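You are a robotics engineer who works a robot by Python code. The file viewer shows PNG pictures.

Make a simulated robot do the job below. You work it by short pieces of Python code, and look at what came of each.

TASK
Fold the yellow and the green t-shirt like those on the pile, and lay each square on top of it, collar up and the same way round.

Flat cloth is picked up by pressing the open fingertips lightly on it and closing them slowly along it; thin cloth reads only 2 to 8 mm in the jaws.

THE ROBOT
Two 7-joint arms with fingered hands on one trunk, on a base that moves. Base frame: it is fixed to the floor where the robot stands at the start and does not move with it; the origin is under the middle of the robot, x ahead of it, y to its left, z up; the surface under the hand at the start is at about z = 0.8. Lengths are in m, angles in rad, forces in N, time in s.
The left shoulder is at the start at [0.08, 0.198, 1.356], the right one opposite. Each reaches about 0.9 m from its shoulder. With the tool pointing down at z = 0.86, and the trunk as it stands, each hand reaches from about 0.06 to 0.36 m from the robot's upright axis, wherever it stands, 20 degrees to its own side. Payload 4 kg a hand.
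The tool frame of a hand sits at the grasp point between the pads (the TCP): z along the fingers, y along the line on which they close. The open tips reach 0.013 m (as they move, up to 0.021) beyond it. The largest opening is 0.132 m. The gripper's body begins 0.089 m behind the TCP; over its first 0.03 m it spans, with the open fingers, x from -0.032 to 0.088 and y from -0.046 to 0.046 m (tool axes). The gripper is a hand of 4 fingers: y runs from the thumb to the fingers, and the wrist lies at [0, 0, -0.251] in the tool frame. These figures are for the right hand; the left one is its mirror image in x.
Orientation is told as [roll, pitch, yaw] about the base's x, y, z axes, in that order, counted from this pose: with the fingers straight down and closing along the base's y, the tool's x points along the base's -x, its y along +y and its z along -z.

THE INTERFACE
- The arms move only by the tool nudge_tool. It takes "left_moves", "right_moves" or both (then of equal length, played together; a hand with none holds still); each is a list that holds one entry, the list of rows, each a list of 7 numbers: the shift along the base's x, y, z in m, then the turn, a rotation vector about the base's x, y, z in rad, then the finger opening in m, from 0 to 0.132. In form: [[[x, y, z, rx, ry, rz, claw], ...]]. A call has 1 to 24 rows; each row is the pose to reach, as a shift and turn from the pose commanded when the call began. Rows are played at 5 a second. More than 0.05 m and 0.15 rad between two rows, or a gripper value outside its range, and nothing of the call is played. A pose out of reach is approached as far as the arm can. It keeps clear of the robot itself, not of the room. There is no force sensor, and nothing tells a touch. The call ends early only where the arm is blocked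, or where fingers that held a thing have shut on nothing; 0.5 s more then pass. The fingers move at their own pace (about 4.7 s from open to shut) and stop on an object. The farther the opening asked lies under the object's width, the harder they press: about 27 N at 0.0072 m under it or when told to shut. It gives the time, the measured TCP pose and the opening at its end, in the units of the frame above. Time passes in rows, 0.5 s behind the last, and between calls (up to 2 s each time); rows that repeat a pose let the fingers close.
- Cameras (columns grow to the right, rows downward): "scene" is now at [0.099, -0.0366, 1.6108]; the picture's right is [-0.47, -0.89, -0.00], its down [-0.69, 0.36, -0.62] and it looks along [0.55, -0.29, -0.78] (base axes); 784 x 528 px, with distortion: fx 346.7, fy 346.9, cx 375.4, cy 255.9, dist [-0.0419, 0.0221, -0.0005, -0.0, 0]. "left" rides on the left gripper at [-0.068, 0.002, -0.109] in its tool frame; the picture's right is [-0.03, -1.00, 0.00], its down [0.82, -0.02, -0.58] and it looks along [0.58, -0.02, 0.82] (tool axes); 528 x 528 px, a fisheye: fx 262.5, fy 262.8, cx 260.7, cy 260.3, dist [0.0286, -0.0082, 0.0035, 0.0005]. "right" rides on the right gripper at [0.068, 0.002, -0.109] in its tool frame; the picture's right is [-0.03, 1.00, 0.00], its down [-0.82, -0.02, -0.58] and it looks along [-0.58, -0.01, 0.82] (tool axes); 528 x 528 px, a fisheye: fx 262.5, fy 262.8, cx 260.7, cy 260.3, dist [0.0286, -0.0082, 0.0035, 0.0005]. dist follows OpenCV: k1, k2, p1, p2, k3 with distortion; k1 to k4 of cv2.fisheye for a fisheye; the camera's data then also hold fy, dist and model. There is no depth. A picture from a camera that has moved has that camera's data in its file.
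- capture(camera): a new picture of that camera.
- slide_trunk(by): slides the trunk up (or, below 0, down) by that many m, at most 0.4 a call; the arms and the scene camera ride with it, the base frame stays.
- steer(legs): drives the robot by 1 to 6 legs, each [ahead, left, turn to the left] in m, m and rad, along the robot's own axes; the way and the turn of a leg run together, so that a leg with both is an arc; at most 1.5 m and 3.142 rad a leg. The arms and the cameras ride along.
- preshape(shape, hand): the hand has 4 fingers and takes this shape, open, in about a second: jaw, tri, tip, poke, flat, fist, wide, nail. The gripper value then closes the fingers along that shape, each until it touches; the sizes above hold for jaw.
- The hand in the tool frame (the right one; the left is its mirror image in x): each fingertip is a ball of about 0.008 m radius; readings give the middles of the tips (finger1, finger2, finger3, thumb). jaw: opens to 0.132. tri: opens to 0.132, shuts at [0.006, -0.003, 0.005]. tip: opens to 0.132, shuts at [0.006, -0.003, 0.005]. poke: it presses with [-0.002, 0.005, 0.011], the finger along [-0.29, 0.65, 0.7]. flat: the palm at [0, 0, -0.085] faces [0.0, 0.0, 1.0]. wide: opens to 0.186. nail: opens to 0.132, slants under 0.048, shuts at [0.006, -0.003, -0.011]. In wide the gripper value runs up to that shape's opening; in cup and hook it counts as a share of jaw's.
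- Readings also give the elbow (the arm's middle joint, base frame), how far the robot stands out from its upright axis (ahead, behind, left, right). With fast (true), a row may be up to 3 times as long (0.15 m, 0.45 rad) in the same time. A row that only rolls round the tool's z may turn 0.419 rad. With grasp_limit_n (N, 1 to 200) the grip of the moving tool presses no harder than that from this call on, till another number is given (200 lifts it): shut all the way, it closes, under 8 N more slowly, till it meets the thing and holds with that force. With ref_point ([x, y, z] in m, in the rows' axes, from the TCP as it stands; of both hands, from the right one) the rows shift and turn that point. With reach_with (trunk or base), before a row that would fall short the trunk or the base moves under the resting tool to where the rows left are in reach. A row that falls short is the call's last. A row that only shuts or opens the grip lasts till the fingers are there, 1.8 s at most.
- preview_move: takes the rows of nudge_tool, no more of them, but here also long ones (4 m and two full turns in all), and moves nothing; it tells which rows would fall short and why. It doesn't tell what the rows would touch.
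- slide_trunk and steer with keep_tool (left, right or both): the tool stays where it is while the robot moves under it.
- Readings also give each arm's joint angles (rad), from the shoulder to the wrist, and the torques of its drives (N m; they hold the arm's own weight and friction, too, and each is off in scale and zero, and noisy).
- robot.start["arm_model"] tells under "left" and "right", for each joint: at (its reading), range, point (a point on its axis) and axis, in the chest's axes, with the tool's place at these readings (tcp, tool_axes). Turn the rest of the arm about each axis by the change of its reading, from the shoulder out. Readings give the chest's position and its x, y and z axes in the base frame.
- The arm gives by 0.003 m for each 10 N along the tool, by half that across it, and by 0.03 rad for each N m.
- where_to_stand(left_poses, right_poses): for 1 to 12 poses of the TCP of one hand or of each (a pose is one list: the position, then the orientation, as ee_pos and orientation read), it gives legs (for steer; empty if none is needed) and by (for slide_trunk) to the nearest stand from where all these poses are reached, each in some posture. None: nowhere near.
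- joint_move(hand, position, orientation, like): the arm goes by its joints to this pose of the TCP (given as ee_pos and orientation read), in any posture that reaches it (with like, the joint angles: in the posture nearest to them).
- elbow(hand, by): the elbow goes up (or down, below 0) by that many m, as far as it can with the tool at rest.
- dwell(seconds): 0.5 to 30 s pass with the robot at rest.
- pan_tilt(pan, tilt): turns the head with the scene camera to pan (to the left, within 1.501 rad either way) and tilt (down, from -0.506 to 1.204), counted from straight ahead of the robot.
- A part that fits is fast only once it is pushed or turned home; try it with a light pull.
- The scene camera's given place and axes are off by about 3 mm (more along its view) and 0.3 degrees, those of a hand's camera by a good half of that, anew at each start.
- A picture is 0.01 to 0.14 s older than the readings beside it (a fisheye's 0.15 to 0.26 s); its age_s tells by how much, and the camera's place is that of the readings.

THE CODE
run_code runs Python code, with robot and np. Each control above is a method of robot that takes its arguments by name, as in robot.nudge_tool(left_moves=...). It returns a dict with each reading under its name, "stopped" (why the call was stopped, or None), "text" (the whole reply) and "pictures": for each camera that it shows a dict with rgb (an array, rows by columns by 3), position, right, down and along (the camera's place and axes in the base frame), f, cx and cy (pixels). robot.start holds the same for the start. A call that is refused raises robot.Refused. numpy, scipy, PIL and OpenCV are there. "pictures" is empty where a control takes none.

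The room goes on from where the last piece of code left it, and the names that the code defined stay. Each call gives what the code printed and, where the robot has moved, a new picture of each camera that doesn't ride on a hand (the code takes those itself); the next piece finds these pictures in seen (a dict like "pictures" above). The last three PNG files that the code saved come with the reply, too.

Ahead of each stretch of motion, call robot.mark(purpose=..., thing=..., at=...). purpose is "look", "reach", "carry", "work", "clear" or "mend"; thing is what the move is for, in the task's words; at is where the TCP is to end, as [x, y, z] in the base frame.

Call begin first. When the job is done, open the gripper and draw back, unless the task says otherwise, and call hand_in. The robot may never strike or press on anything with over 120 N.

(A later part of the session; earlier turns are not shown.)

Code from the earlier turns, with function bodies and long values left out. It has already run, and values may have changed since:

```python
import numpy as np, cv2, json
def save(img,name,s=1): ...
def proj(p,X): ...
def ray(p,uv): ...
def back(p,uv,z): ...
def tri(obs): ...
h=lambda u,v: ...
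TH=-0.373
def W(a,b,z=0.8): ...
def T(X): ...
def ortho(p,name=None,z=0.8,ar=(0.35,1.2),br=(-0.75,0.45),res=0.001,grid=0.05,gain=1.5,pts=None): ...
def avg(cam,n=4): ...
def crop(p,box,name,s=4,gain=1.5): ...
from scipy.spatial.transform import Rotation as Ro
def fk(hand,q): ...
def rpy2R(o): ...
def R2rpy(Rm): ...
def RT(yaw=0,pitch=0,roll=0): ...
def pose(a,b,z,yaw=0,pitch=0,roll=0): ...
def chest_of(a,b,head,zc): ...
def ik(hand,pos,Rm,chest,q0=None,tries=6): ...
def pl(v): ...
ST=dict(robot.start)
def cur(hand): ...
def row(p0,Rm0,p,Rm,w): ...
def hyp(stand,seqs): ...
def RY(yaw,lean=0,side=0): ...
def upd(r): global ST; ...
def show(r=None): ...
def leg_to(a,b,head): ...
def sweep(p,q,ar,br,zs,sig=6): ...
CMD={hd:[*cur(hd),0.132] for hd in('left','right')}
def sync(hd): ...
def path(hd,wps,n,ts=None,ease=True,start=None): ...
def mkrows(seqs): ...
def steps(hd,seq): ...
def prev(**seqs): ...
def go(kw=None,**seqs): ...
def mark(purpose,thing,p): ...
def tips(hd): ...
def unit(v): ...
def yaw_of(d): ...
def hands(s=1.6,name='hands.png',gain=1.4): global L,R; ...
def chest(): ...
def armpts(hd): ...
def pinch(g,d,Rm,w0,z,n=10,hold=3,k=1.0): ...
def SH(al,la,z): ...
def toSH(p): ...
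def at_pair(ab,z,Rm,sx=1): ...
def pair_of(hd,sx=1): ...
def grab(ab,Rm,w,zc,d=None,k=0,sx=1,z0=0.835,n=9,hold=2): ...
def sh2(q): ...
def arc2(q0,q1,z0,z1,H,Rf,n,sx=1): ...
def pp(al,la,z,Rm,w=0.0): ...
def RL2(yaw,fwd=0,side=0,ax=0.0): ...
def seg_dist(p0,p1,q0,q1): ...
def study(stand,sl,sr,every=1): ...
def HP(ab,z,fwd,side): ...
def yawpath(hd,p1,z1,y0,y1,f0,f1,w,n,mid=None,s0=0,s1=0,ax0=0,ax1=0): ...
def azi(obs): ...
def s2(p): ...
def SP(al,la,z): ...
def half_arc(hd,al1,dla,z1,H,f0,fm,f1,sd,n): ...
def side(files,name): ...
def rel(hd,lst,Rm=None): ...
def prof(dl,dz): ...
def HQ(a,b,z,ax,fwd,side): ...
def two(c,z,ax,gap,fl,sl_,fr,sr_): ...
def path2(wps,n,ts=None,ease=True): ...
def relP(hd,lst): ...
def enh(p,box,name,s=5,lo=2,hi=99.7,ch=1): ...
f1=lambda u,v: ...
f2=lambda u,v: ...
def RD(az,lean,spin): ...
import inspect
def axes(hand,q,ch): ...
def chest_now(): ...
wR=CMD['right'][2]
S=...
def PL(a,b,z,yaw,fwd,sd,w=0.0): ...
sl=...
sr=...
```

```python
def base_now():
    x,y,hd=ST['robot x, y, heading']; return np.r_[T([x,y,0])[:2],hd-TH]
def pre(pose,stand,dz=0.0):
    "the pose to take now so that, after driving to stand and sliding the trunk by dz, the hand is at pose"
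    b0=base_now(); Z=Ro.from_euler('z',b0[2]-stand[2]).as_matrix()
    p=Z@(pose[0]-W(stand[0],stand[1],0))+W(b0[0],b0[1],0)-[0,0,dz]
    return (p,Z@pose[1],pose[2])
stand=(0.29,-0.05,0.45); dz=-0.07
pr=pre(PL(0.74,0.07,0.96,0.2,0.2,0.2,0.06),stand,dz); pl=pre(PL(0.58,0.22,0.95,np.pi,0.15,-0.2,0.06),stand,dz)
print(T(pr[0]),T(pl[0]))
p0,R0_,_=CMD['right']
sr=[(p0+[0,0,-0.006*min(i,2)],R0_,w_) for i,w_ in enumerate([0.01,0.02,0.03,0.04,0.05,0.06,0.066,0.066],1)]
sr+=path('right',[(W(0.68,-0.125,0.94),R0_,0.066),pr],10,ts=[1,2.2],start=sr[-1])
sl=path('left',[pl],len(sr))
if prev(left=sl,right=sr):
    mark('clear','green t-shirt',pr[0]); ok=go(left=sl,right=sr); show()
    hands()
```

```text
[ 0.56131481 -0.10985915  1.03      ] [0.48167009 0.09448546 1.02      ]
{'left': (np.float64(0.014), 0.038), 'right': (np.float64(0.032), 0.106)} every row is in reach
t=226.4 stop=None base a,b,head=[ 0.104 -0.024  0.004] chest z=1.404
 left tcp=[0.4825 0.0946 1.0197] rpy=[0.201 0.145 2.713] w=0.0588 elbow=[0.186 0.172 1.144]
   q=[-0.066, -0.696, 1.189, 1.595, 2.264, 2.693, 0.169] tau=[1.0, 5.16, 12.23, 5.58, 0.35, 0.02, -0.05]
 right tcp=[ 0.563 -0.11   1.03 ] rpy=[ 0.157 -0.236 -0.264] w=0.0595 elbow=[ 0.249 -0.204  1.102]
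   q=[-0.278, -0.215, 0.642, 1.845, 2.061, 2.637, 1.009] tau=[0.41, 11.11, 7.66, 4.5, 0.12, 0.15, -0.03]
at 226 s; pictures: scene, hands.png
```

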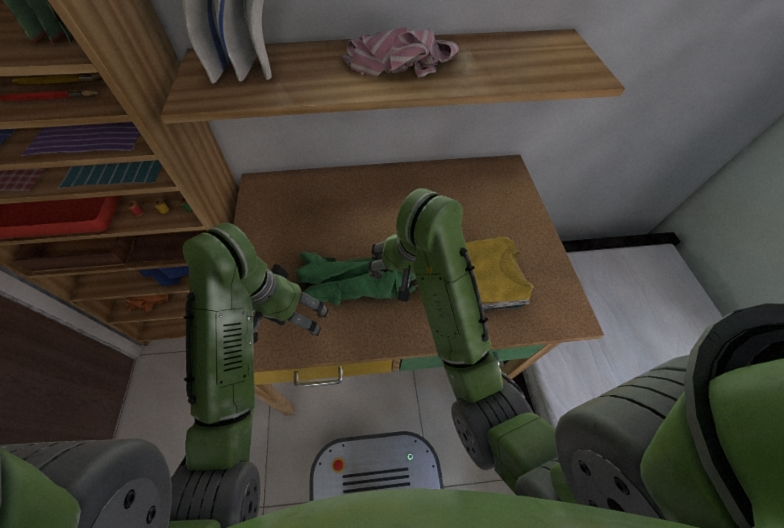

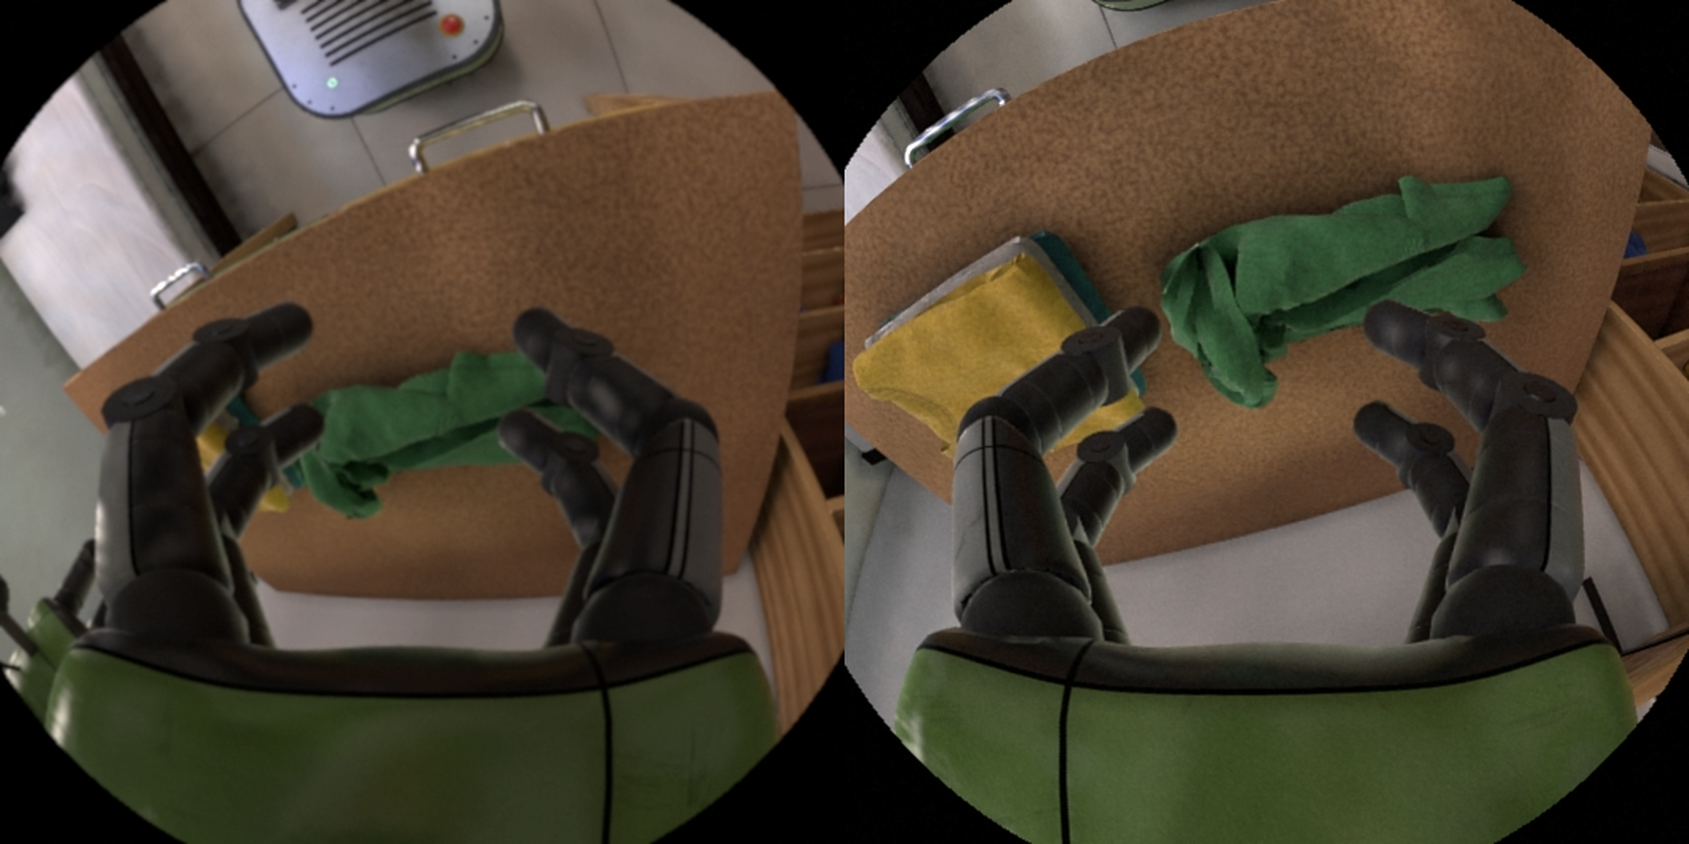

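```python
R1=avg('right',6); S1=avg('scene',8); L1=avg('left',4)
mark('reach','green t-shirt',W(0.74,0.07,0.96))
r=upd(robot.steer(legs=[leg_to(*stand)])); print(r['stopped'])
if r['stopped'] is None:
    r=upd(robot.slide_trunk(by=dz)); print(r['stopped'])
sync('left'); sync('right'); show()
S=avg('scene',8); R=avg('right',6); L=avg('left',4); hands()
enh(R1,(180,80,460,280),'r1.png',5)
```

```text
None
None
t=230.1 stop=None base a,b,head=[ 0.283 -0.051  0.455] chest z=1.336
 left tcp=[0.5738 0.2191 0.9496] rpy=[0.199 0.145 3.16 ] w=0.0588 elbow=[0.274 0.161 1.074]
   q=[-0.065, -0.688, 1.171, 1.606, 2.262, 2.695, 0.168] tau=[0.7, 5.93, 12.33, 5.66, 0.35, -0.04, 0.01]
 right tcp=[0.7348 0.0687 0.96  ] rpy=[ 0.157 -0.236  0.183] w=0.0595 elbow=[ 0.492 -0.151  1.032]
   q=[-0.278, -0.201, 0.614, 1.861, 2.059, 2.641, 1.007] tau=[0.12, 12.26, 7.38, 4.31, 0.3, -0.03, 0.07]
at 230 s; pictures: scene, hands.png, r1.png
```

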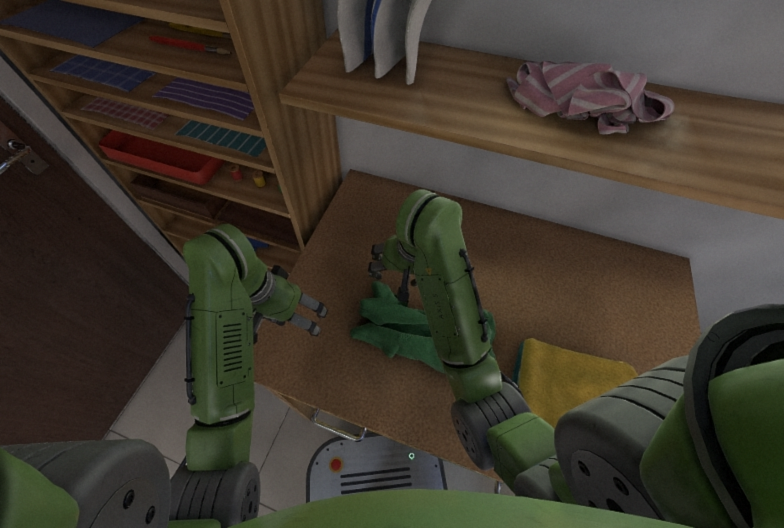

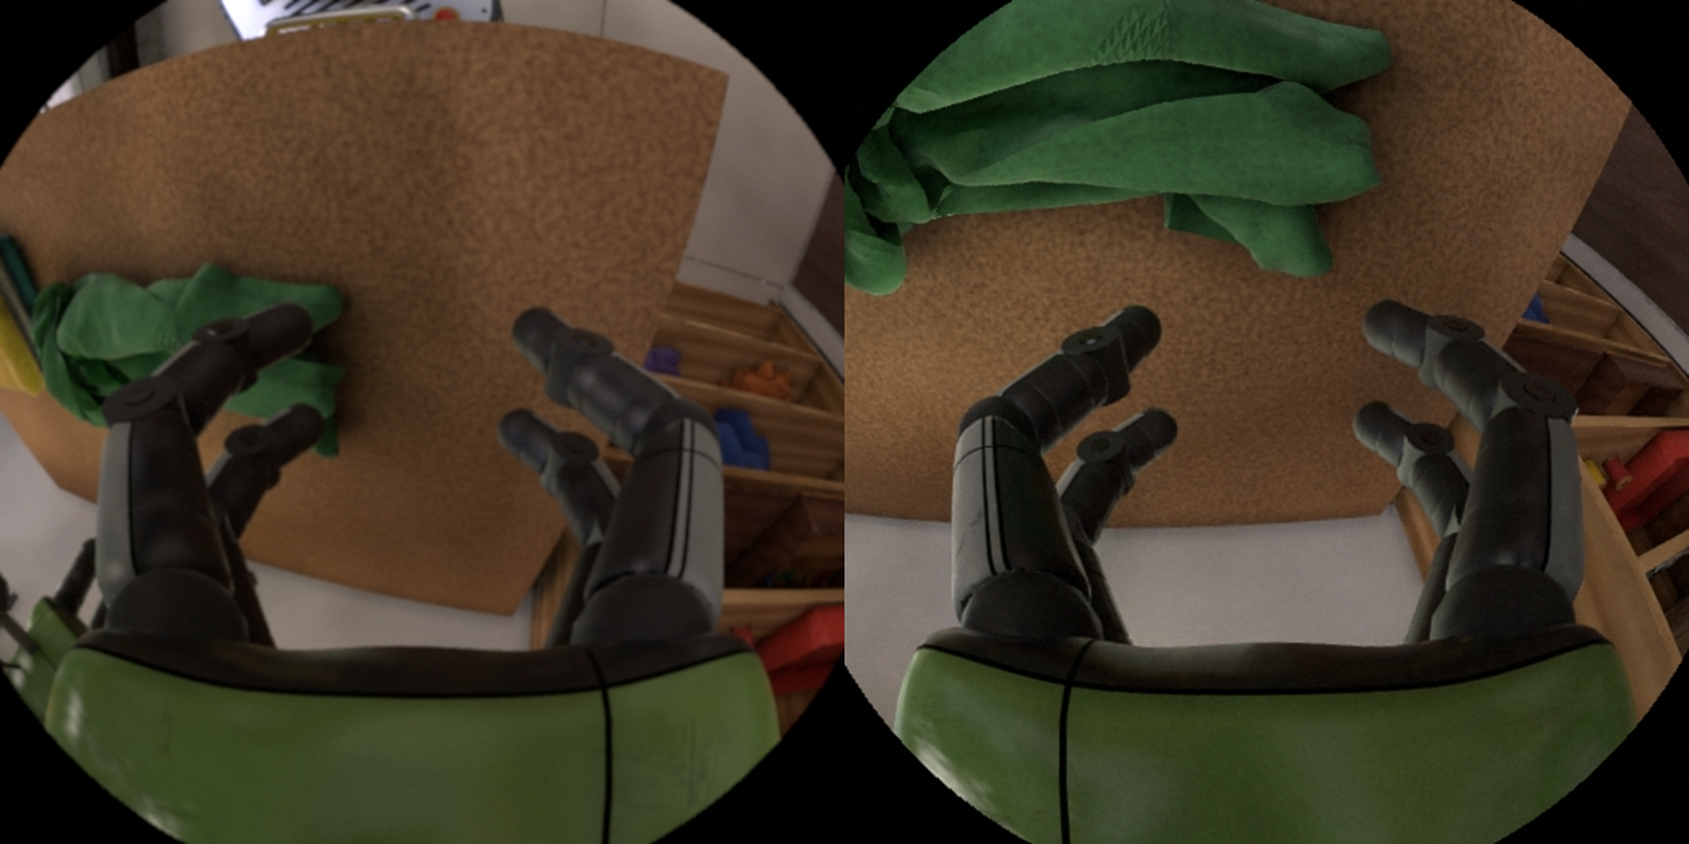

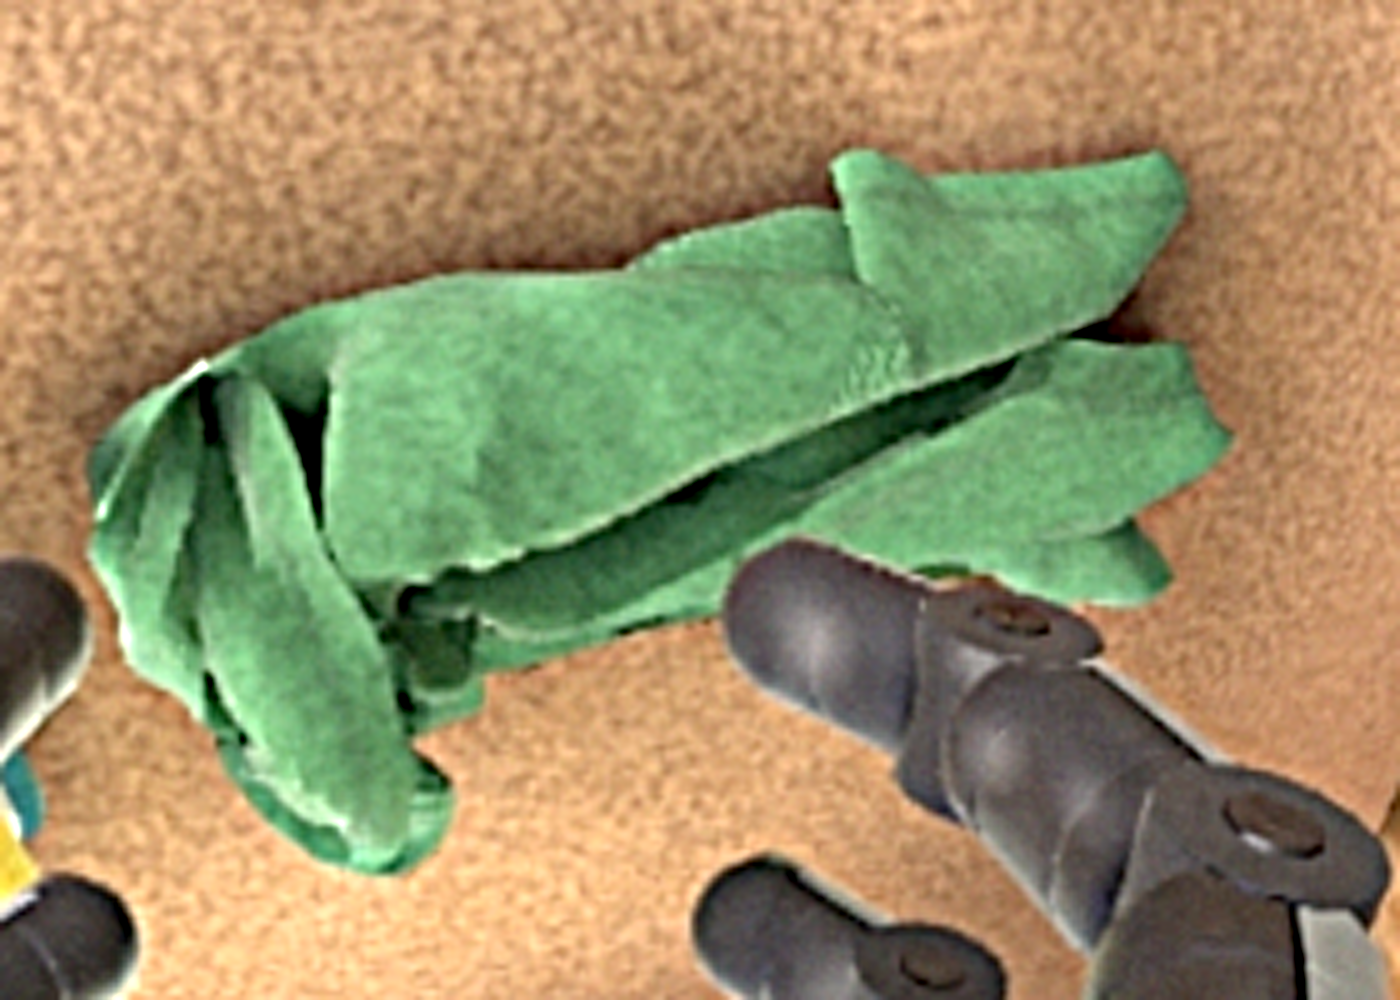

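```python
R=avg('right',6); S=avg('scene',12); L=avg('left',6)
def o4(p,name,z,ar=(0.56,0.82),br=(-0.02,0.2),res=0.0003,gain=2.2): ortho(p,name,z=z,ar=ar,br=br,res=res,grid=0.02,gain=gain)
for nm,obs in {'near outer':[(R1,(180+1172/5,80+168/5)),(R,((1385-845)/1.6,42/1.6)),(L,(339/1.6,295/1.6))],
 'near inner':[(R1,(180+850/5,80+155/5)),(L,(212/1.6,266/1.6))],
 'mid far corner':[(R1,(180+1230/5,80+437/5)),(R,((1380-845)/1.6,180/1.6))],
 'mid near corner':[(R1,(180+1180/5,80+347/5)),(R,((1366-845)/1.6,122/1.6))],
 'far tip':[(R1,(180+1165/5,80+580/5)),(R,((1328-845)/1.6,265/1.6)),(L,(335/1.6,452/1.6))],
 'armpit':[(R1,(180+908/5,80+385/5)),(R,((1170-845)/1.6,58/1.6))]}.items():
    X,e=tri(obs); print(nm,np.round(T(X),3),e)
o4(R,'a.png',0.83); o4(S,'b.png',0.83); side(['a.png','b.png'],'ab.png')
enh(R,(130,0,380,200),'r.png',5)
```

```text
near outer [0.617 0.137 0.811] [array([-0. , -0.2]), array([0.7, 1.7]), array([-1., -1.])]
near inner [0.601 0.036 0.808] [array([0.1, 0.4]), array([-0. , -0.4])]
mid far corner [0.689 0.14  0.848] [array([-0.2,  0.1]), array([ 0.3, -0.1])]
mid near corner [0.663 0.128 0.835] [array([ 0.4, -0.2]), array([-0.8,  0.2])]
far tip [0.747 0.13  0.84 ] [array([-0.3, -0.2]), array([ 0.2, -0.1]), array([-0. ,  0.5])]
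armpit [0.648 0.03  0.848] [array([-0.1,  0.1]), array([ 0.3, -0.2])]
at 230 s; pictures: ab.png, r.png
```

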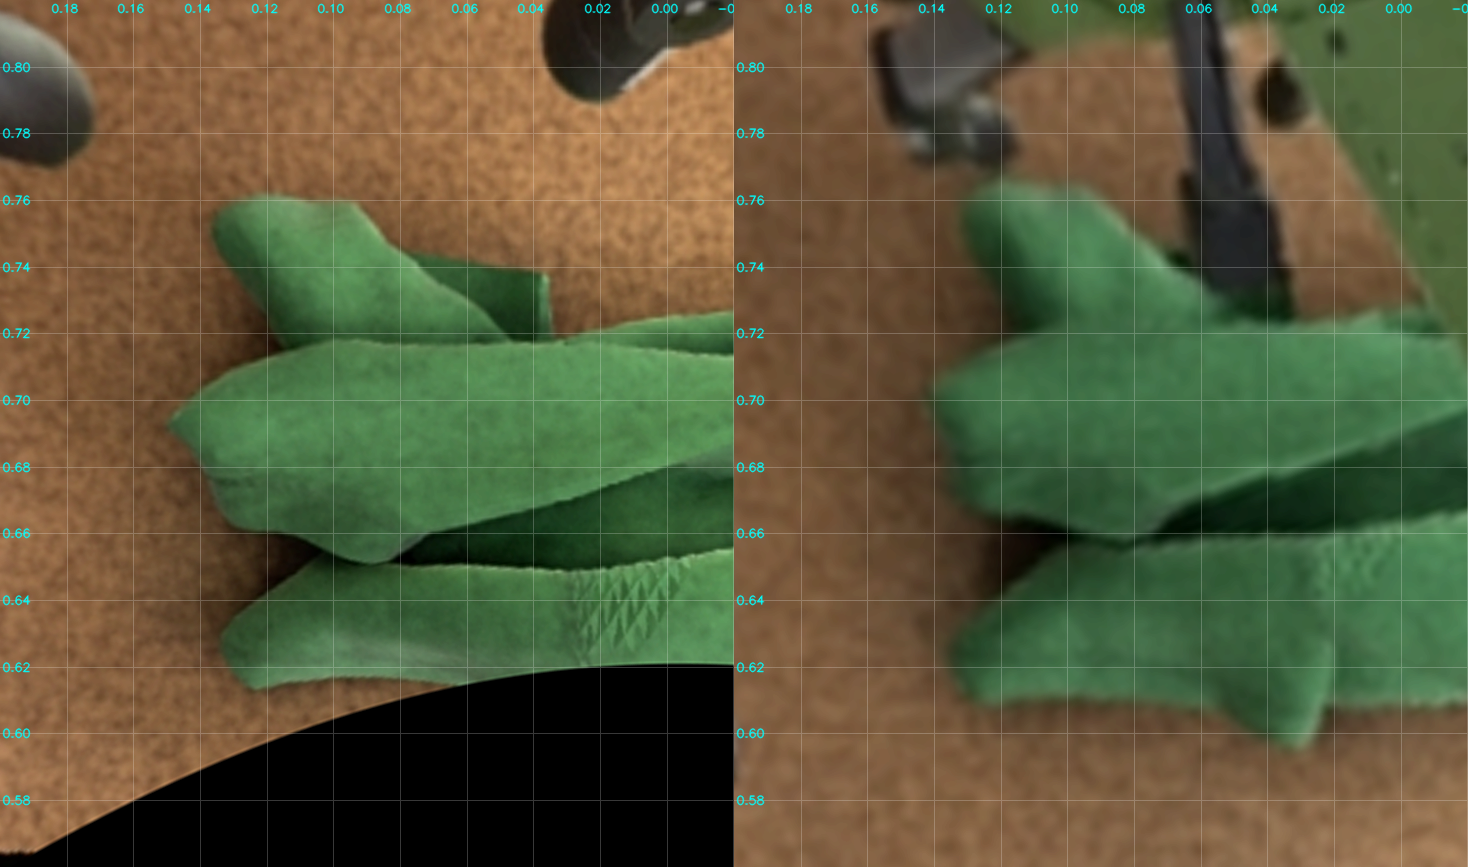

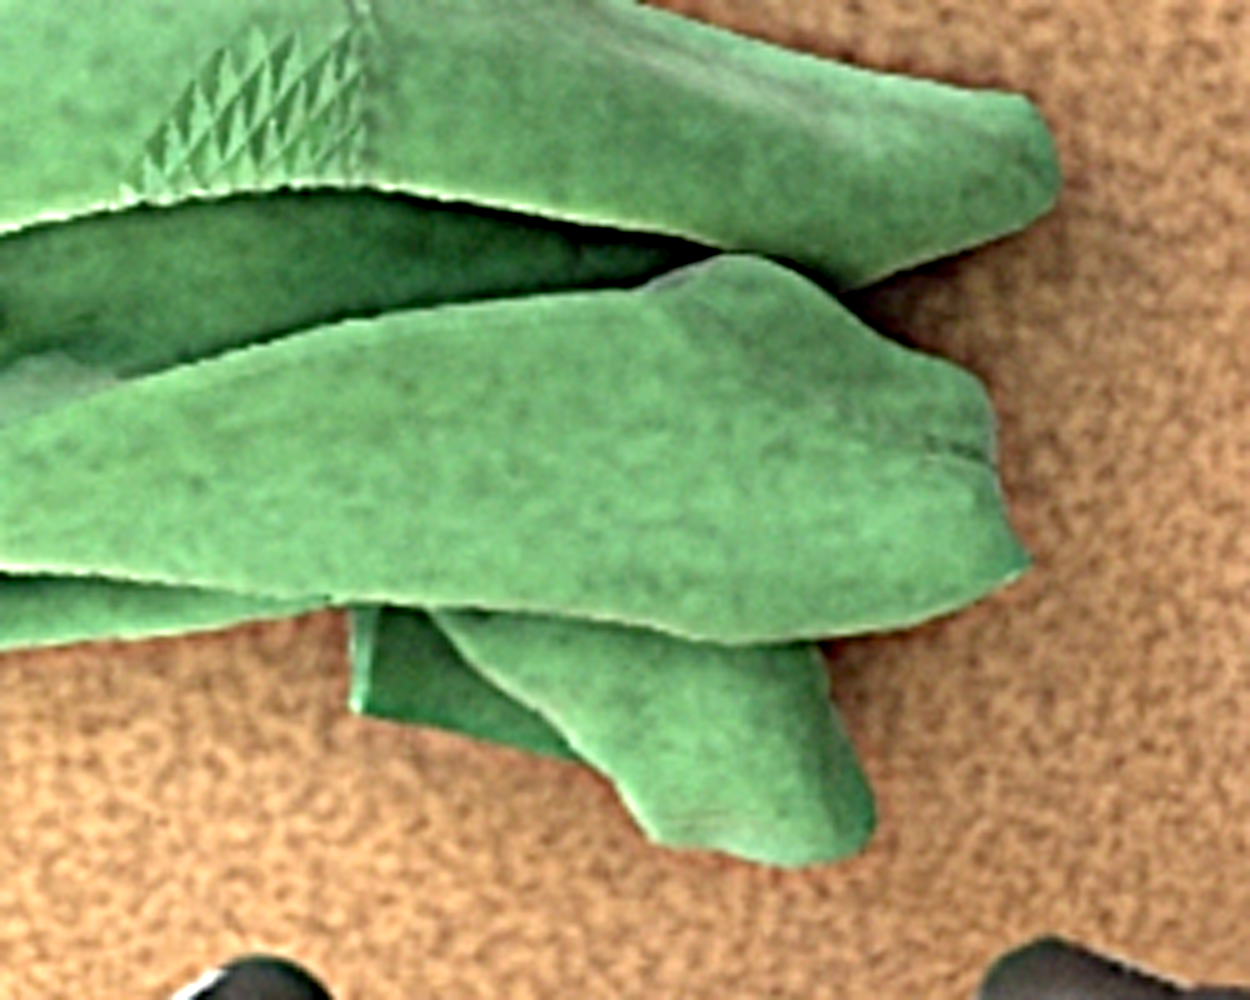

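```python
def pinch(ab,Rm,w,zc,d=None,k=0,z0=0.86,n=10,hold=1,down=(0.65,0.35,0.12,0,0)):
    "ab: middle between all four tips; zc: height of the lowest ball centres"
    d=np.zeros(2) if d is None else np.array(d,float)
    low=min((Rm@np.array([sx*0.018,0,0.005]))[2] for sx in(1,-1))
    def P(ab_,z): 
        o=Rm@np.array([0,0,0.005]); return W(ab_[0],ab_[1],z-low)-np.r_[o[:2],0]
    out=[(P(ab,zc+(z0-zc)*f),Rm,w) for f in down]
    for i in range(1,n+1):
        wi=w*(1-i/n); out.append((P(np.array(ab)+k*d*(w-max(wi,0.002))/2,zc),Rm,wi))
    return (P(ab,z0),Rm,w),out+[out[-1]]*hold
Rm=RY(0.2,0.05)
h0,g=pinch((0.739,0.104),Rm,0.072,0.8095,z0=0.875)
sr=path('right',[h0],5,ease=False)+g
print(np.round(T(g[4][0]),4), np.round(T(Rm[:,2]),2))
if prev(right=sr):
    mark('reach','green t-shirt',g[-1][0]); ok=go(right=sr); show(); print(np.round(tips('right'),3))
    hands()
```

```text
[0.7388 0.104  0.8154] [ 0.05  0.01 -1.  ]
{'right': (np.float64(0.023), 0.048)} every row is in reach
t=236.0 stop=None base a,b,head=[ 0.283 -0.051  0.455] chest z=1.336
 left tcp=[0.5741 0.2187 0.9498] rpy=[0.201 0.145 3.159] w=0.0588 elbow=[0.274 0.161 1.074]
   q=[-0.066, -0.688, 1.171, 1.606, 2.262, 2.695, 0.168] tau=[0.63, 5.66, 12.46, 5.21, 0.28, 0.08, 0.0]
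 right tcp=[0.7388 0.1039 0.8155] rpy=[ 0.002 -0.047  0.2  ] w=0.0142 elbow=[ 0.516 -0.119  1.022]
   q=[-0.358, 0.099, 0.237, 1.499, 2.306, 2.253, 1.361] tau=[0.32, 15.35, 7.27, 4.8, 0.25, 0.11, 0.08]

[[0.72  0.107 0.813]
 [0.756 0.115 0.814]
 [0.758 0.1   0.814]
 [0.722 0.09  0.812]]
at 238 s; pictures: scene, hands.png
```

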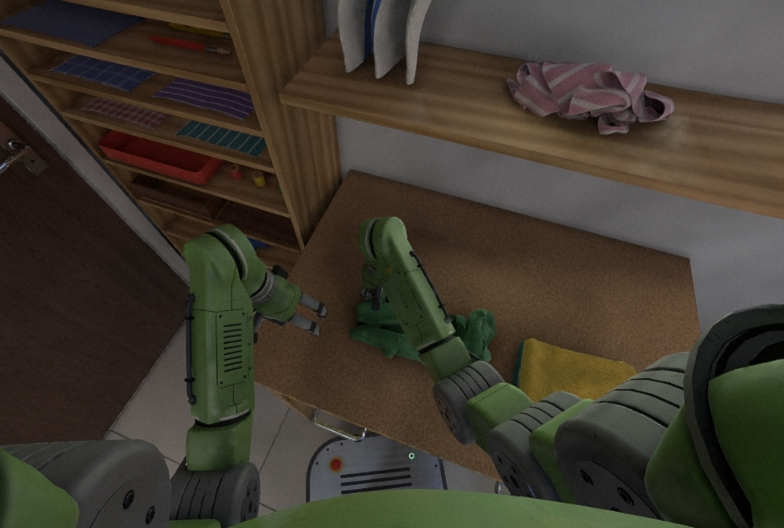

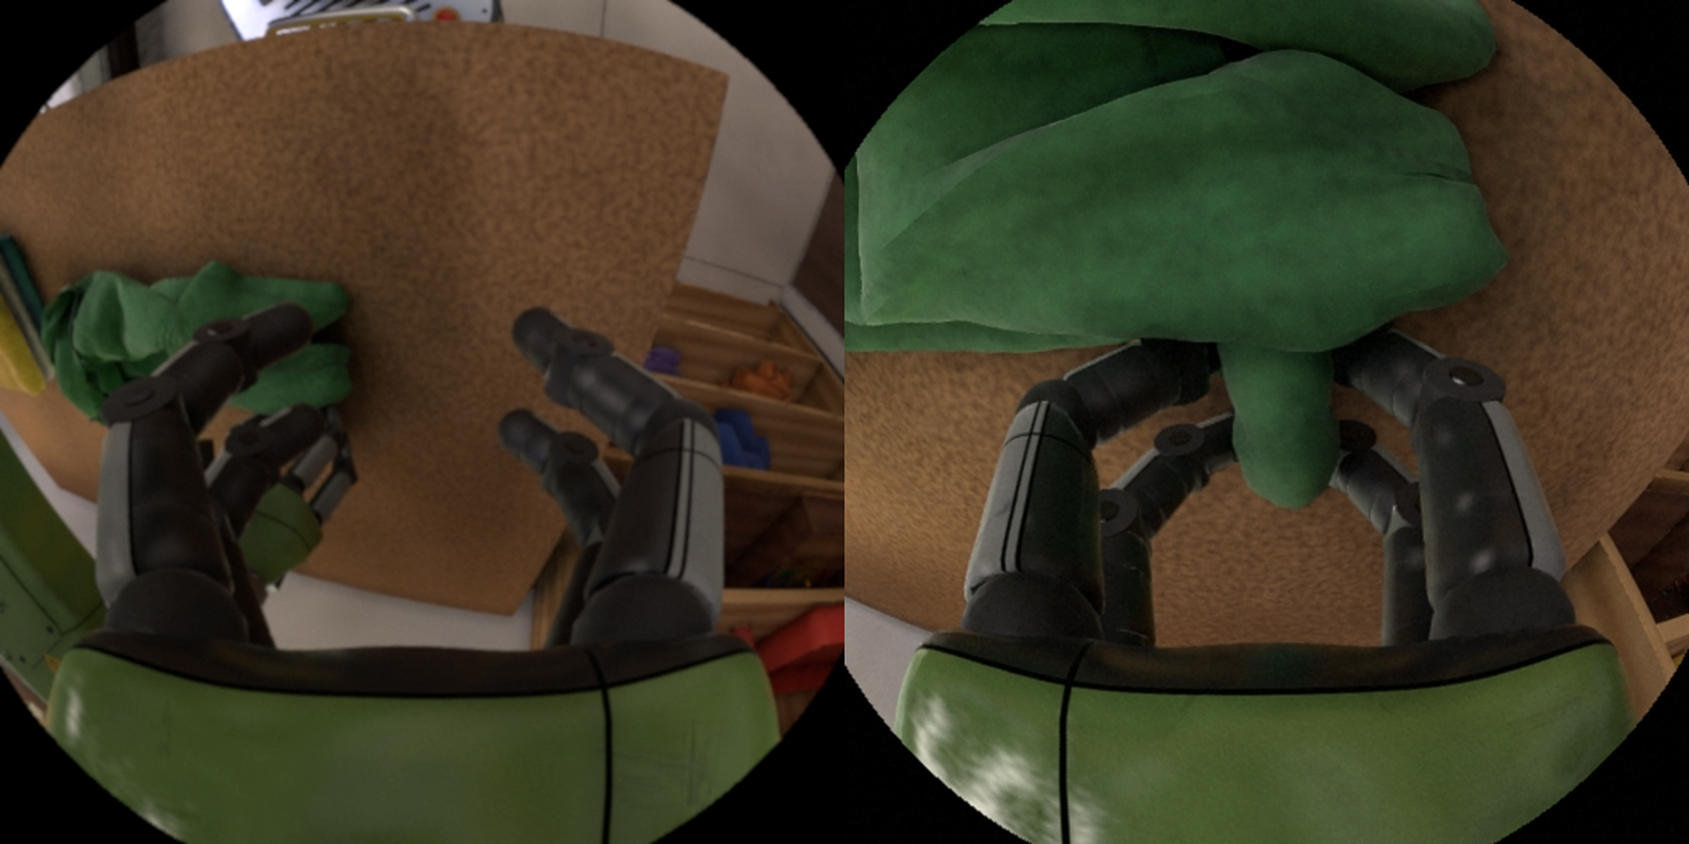

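```python
sr=path('right',[(W(0.78,0.108,0.83),RY(0.2,0.15),0.0),(W(0.85,0.115,0.835),RL2(0.15,0.3,0.15),0.0)],9,ts=[1,2])
sl=path('left',[(W(0.615,0.125,0.885),RL2(np.pi,0.08,0),0.066)],9)
if prev(left=sl,right=sr):
    mark('work','green t-shirt',sr[-1][0]); ok=go(left=sl,right=sr); show()
    hands(); S=avg('scene',8); o4(S,'b.png',0.82,ar=(0.5,0.95),br=(-0.25,0.25),res=0.0005)
```

```text
{'left': (np.float64(0.017), 0.03), 'right': (np.float64(0.018), 0.056)} every row is in reach
t=242.8 stop=None base a,b,head=[ 0.283 -0.051  0.455] chest z=1.334
 left tcp=[0.6168 0.1251 0.8849] rpy=[0.    0.08  3.138] w=0.0647 elbow=[0.302 0.157 1.051]
   q=[-0.559, -0.473, 0.939, 1.503, 2.206, 2.421, 0.749] tau=[0.72, 7.4, 12.22, 5.32, 0.06, -0.16, -0.01]
 right tcp=[0.8503 0.1146 0.8347] rpy=[ 0.11  -0.321  0.134] w=0.0129 elbow=[ 0.54  -0.116  1.026]
   q=[-0.237, 0.182, 0.197, 1.463, 2.496, 1.824, 1.525] tau=[0.63, 17.48, 8.09, 5.33, 0.05, -0.18, 0.07]
at 250 s; pictures: scene, hands.png, b.png
```

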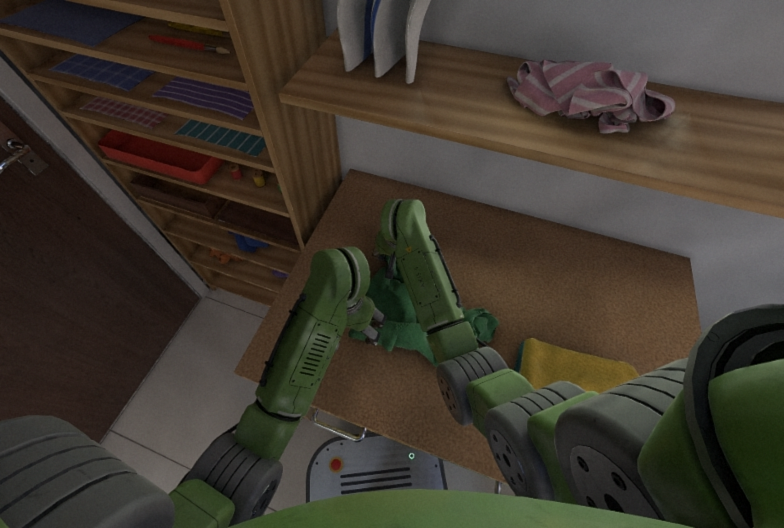

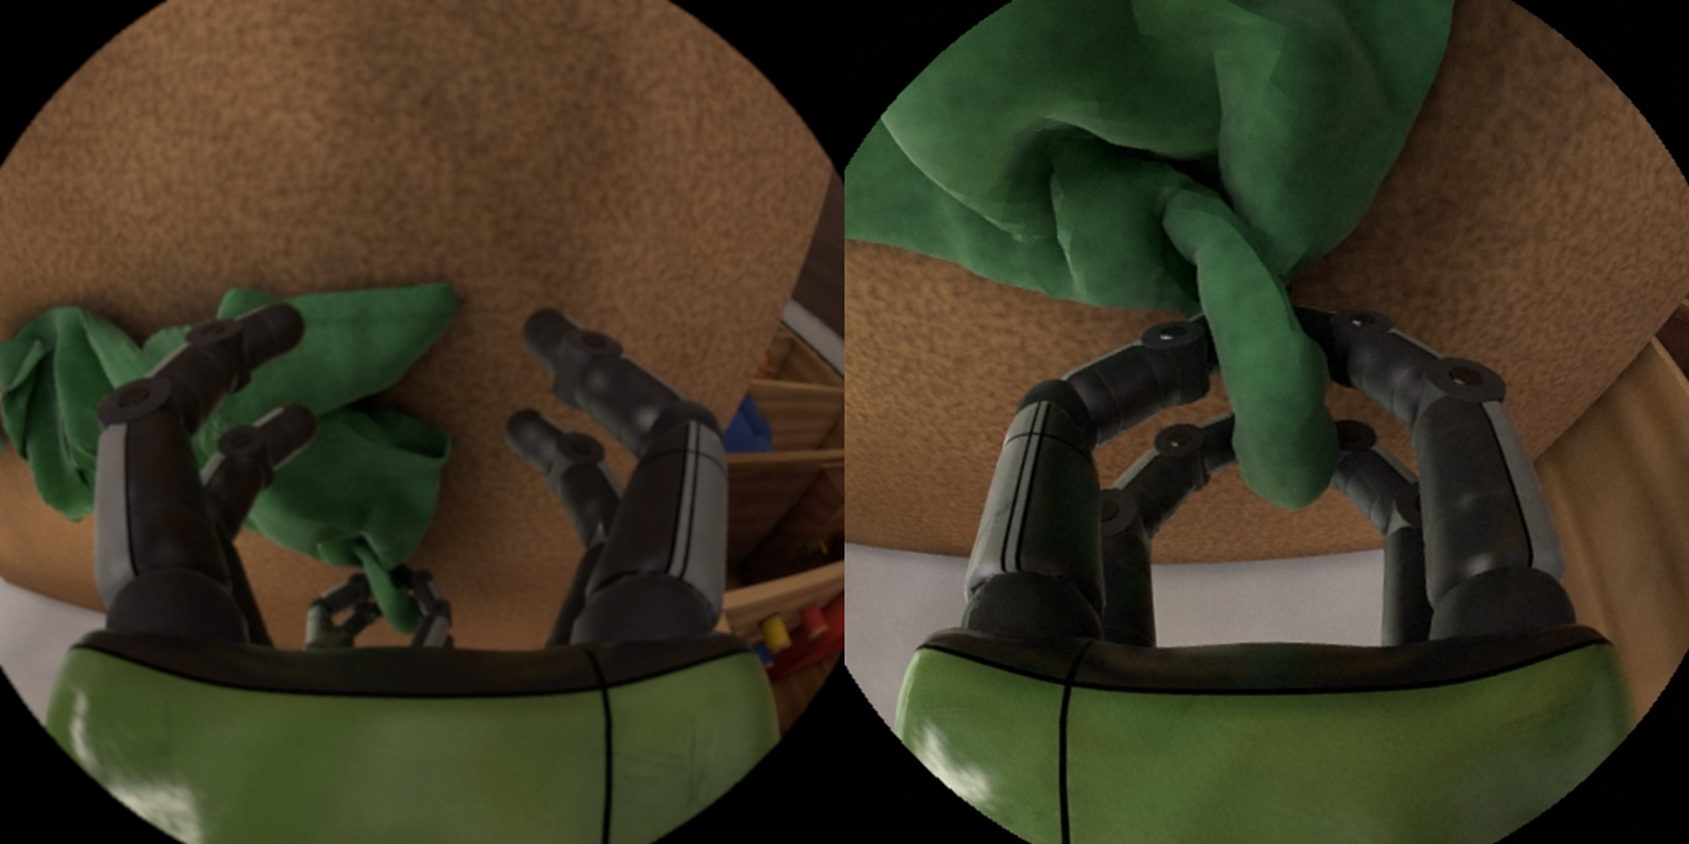

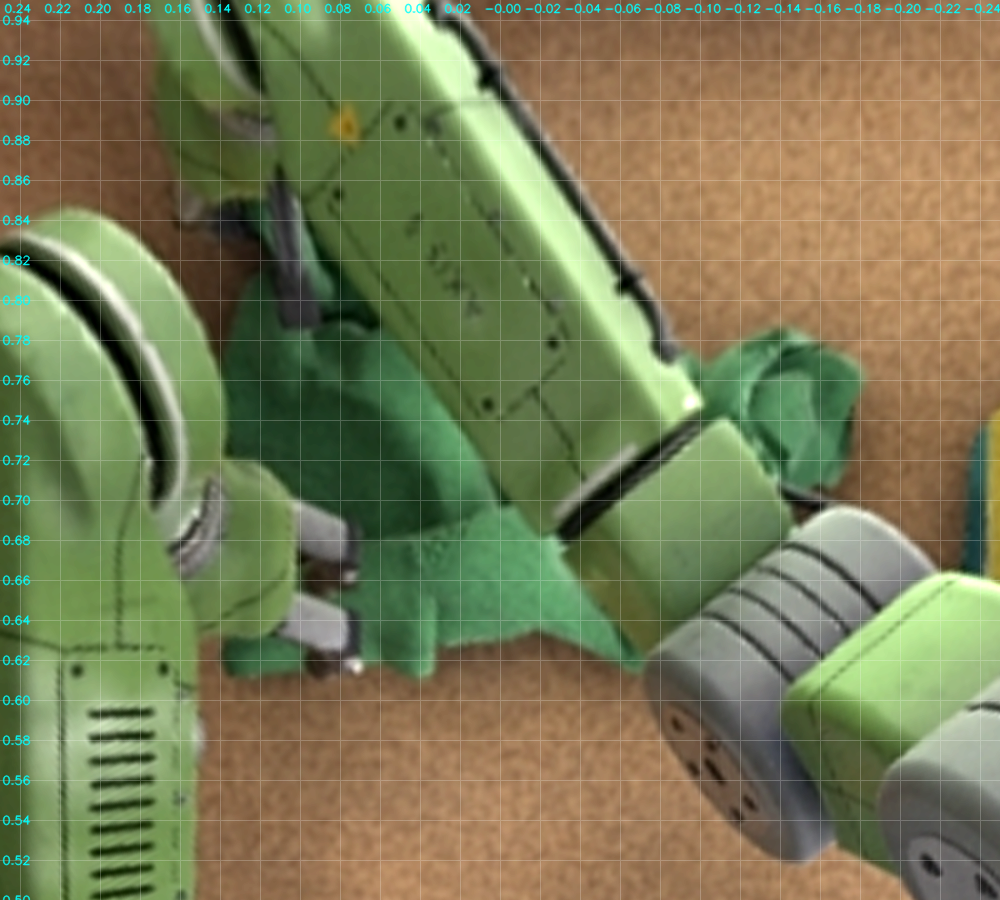

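```python
L=avg('left',8)
o4(L,'a.png',0.812,ar=(0.56,0.82),br=(-0.02,0.2)); o4(L,'b.png',0.835,ar=(0.56,0.82),br=(-0.02,0.2)); side(['a.png','b.png'],'ab.png')
```

```text
at 255 s; pictures: ab.png
```

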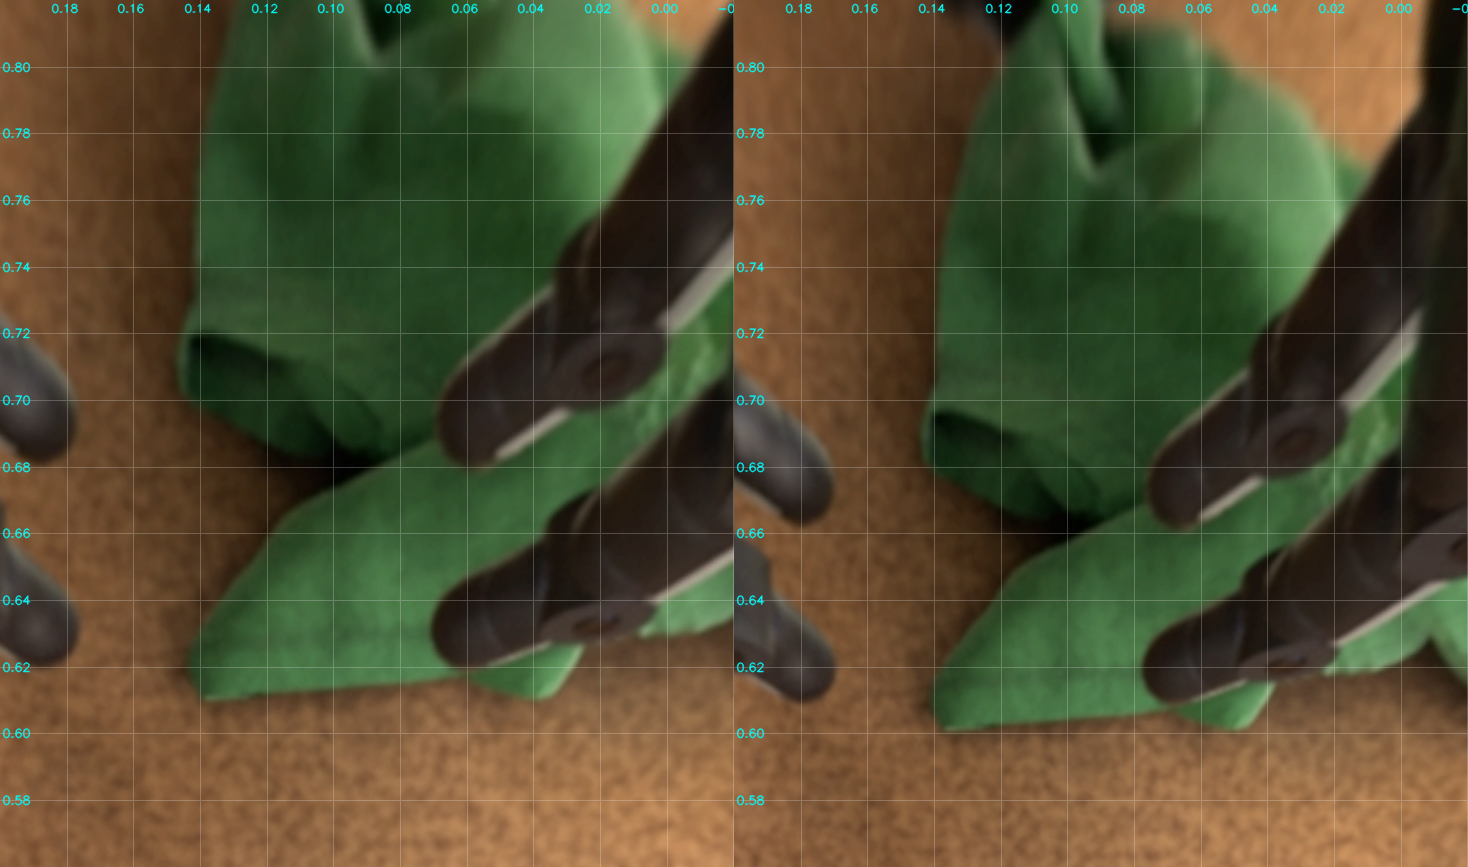

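```python
Rm=RL2(np.pi,0.06,0)
h0,g=pinch((0.633,0.106),Rm,0.07,0.8095,z0=0.865)
sl=path('left',[h0],2,ease=False)+g
if prev(left=sl):
    mark('reach','green t-shirt',g[-1][0]); ok=go(left=sl); show(); print(np.round(tips('left'),3))
    hands()
```

```text
{'left': (np.float64(0.019), 0.01)} every row is in reach
t=264.4 stop=None base a,b,head=[ 0.283 -0.051  0.455] chest z=1.334
 left tcp=[0.6341 0.106  0.816 ] rpy=[0.005 0.065 3.138] w=0.0127 elbow=[0.315 0.153 1.032]
   q=[-0.602, -0.311, 0.695, 1.421, 2.382, 2.161, 0.965] tau=[0.51, 7.18, 11.74, 5.31, -0.03, -0.11, -0.04]
 right tcp=[0.8502 0.1145 0.8347] rpy=[ 0.11  -0.321  0.134] w=0.0127 elbow=[ 0.54  -0.116  1.026]
   q=[-0.237, 0.182, 0.197, 1.463, 2.496, 1.824, 1.525] tau=[0.51, 17.92, 8.33, 5.15, 0.12, -0.2, 0.02]

[[0.616 0.106 0.817]
 [0.653 0.098 0.814]
 [0.651 0.114 0.815]
 [0.616 0.114 0.812]]
at 267 s; pictures: scene, hands.png
```

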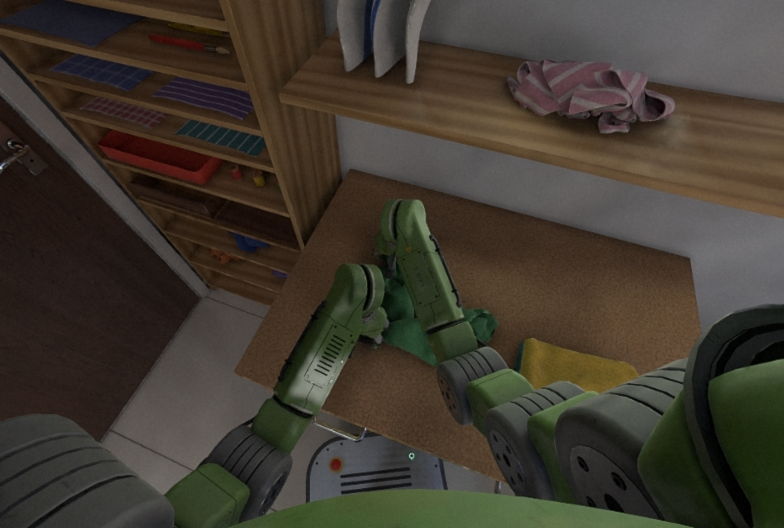

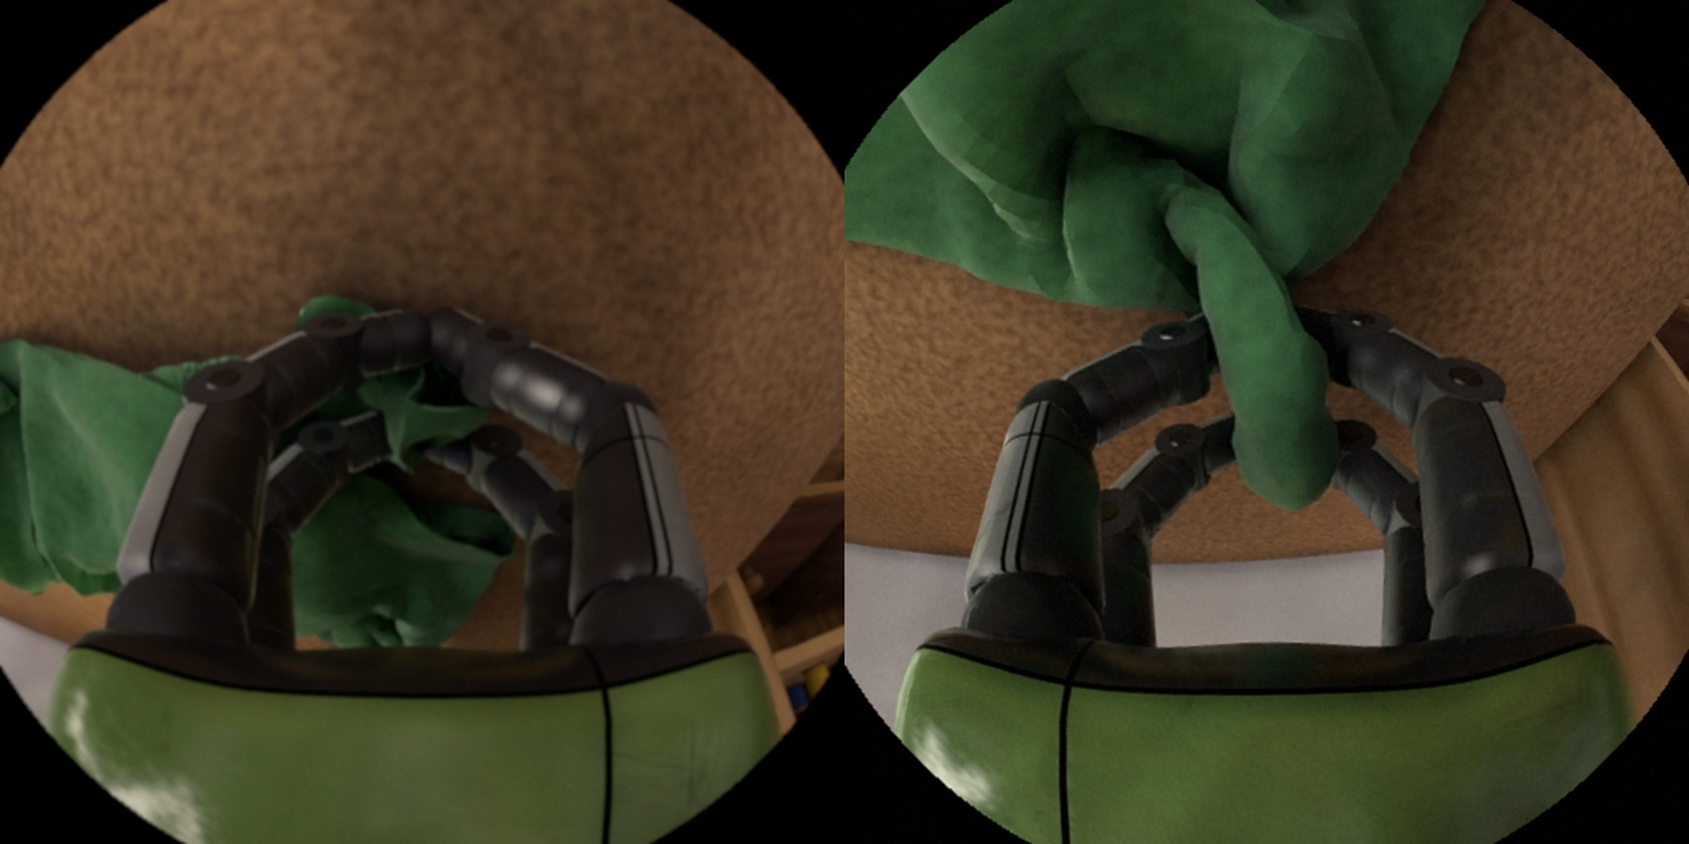

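```python
sl=path('left',[(W(0.60,0.112,0.85),RL2(np.pi,0.04,0),0.0),(W(0.48,0.135,0.85),RL2(np.pi,-0.05,0),0.0)],13,ts=[1,3.5])
sr=path('right',[(W(0.935,0.125,0.85),RL2(0.05,0.42,0.22),0.0)],13)
if prev(left=sl,right=sr):
    mark('work','green t-shirt',sl[-1][0]); ok=go(left=sl,right=sr); show()
    hands(); S=avg('scene',8); o4(S,'b.png',0.82,ar=(0.44,1.0),br=(-0.25,0.3),res=0.0006)
```

```text
{'left': (np.float64(0.016), 0.012), 'right': (np.float64(0.009), 0.017)} every row is in reach
STOPPED clock: 272.5
left_ee_pos: [0.4974, -0.0492, 0.8504]
left_orientation: [0.002, -0.049, 2.765]
left_width: 0.0
left_shape: jaw
left_fingertips: [[-0.0179, 0.0053, 0.0068], [0.0176, 0.0139, 0.0066], [0.018, -0.0129, 0.005], [-0.0197, -0.0069, 0.0058]]
left_joint angles: [-0.56, -0.829, 0.871, 1.801, 2.222, 2.423, 0.754]
left_joint torques: [0.27, 2.6, 10.17, 5.55, 0.0, 0.05, -0.06]
left_elbow: [0.239, 0.088, 1.055]
right_ee_pos: [0.9163, -0.2242, 0.8494]
right_orientation: [0.213, -0.426, -0.368]
right_width: 0.0127
right_shape: jaw
right_fingertips: [[0.0181, 0.0068, 0.002], [-0.0182, 0.0082, 0.0022], [-0.0176, -0.0072, 0.0019], [0.018, -0.0104, 0.0028]]
right_joint angles: [-0.15, 0.349, 0.131, 1.307, 2.627, 1.566, 1.66]
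right_joint torques: [0.33, 20.2, 8.54, 5.72, 0.1, -0.39, 0.06]
right_elbow: [0.503, -0.306, 1.044]
left joints allow a turn about the tool's z of: [3.84, -2.618]
right joints allow a turn about the tool's z of: [1.222, -4.712]
trunk travel left (down, up): [-0.744, 0.096]
robot x, y, heading: [0.2452, -0.1511, 0.082]
stands out: [0.7, 0.28, 0.34, 0.28]
chest position: [0.2475, -0.1524, 1.3341]
chest axes: [[0.9971, 0.0766, -0.0015], [-0.0766, 0.9971, -0.0002], [0.0015, 0.0003, 1.0]]
head pan, tilt: [-0.099, 1.0]
stopped in row 13 (left hand): the held thing left the tool; the commanded pose is now the measured one
t=272.5 stop=stopped in row 13 (left hand): the held thing left the tool; the commanded pose is now the measured one base a,b,head=[ 0.283 -0.051  0.455] chest z=1.334
 left tcp=[0.4811 0.1354 0.8504] rpy=[ 2.000e-03 -4.900e-02  3.138e+00] w=0.0000 elbow=[0.19  0.169 1.055]
   q=[-0.56, -0.829, 0.871, 1.801, 2.222, 2.423, 0.754] tau=[0.27, 2.6, 10.17, 5.55, 0.0, 0.05, -0.06]
 right tcp=[0.935  0.1251 0.8494] rpy=[ 0.213 -0.426  0.005] w=0.0127 elbow=[ 0.58  -0.102  1.044]
   q=[-0.15, 0.349, 0.131, 1.307, 2.627, 1.566, 1.66] tau=[0.33, 20.2, 8.54, 5.72, 0.1, -0.39, 0.06]
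at 279 s; pictures: scene, hands.png, b.png
```

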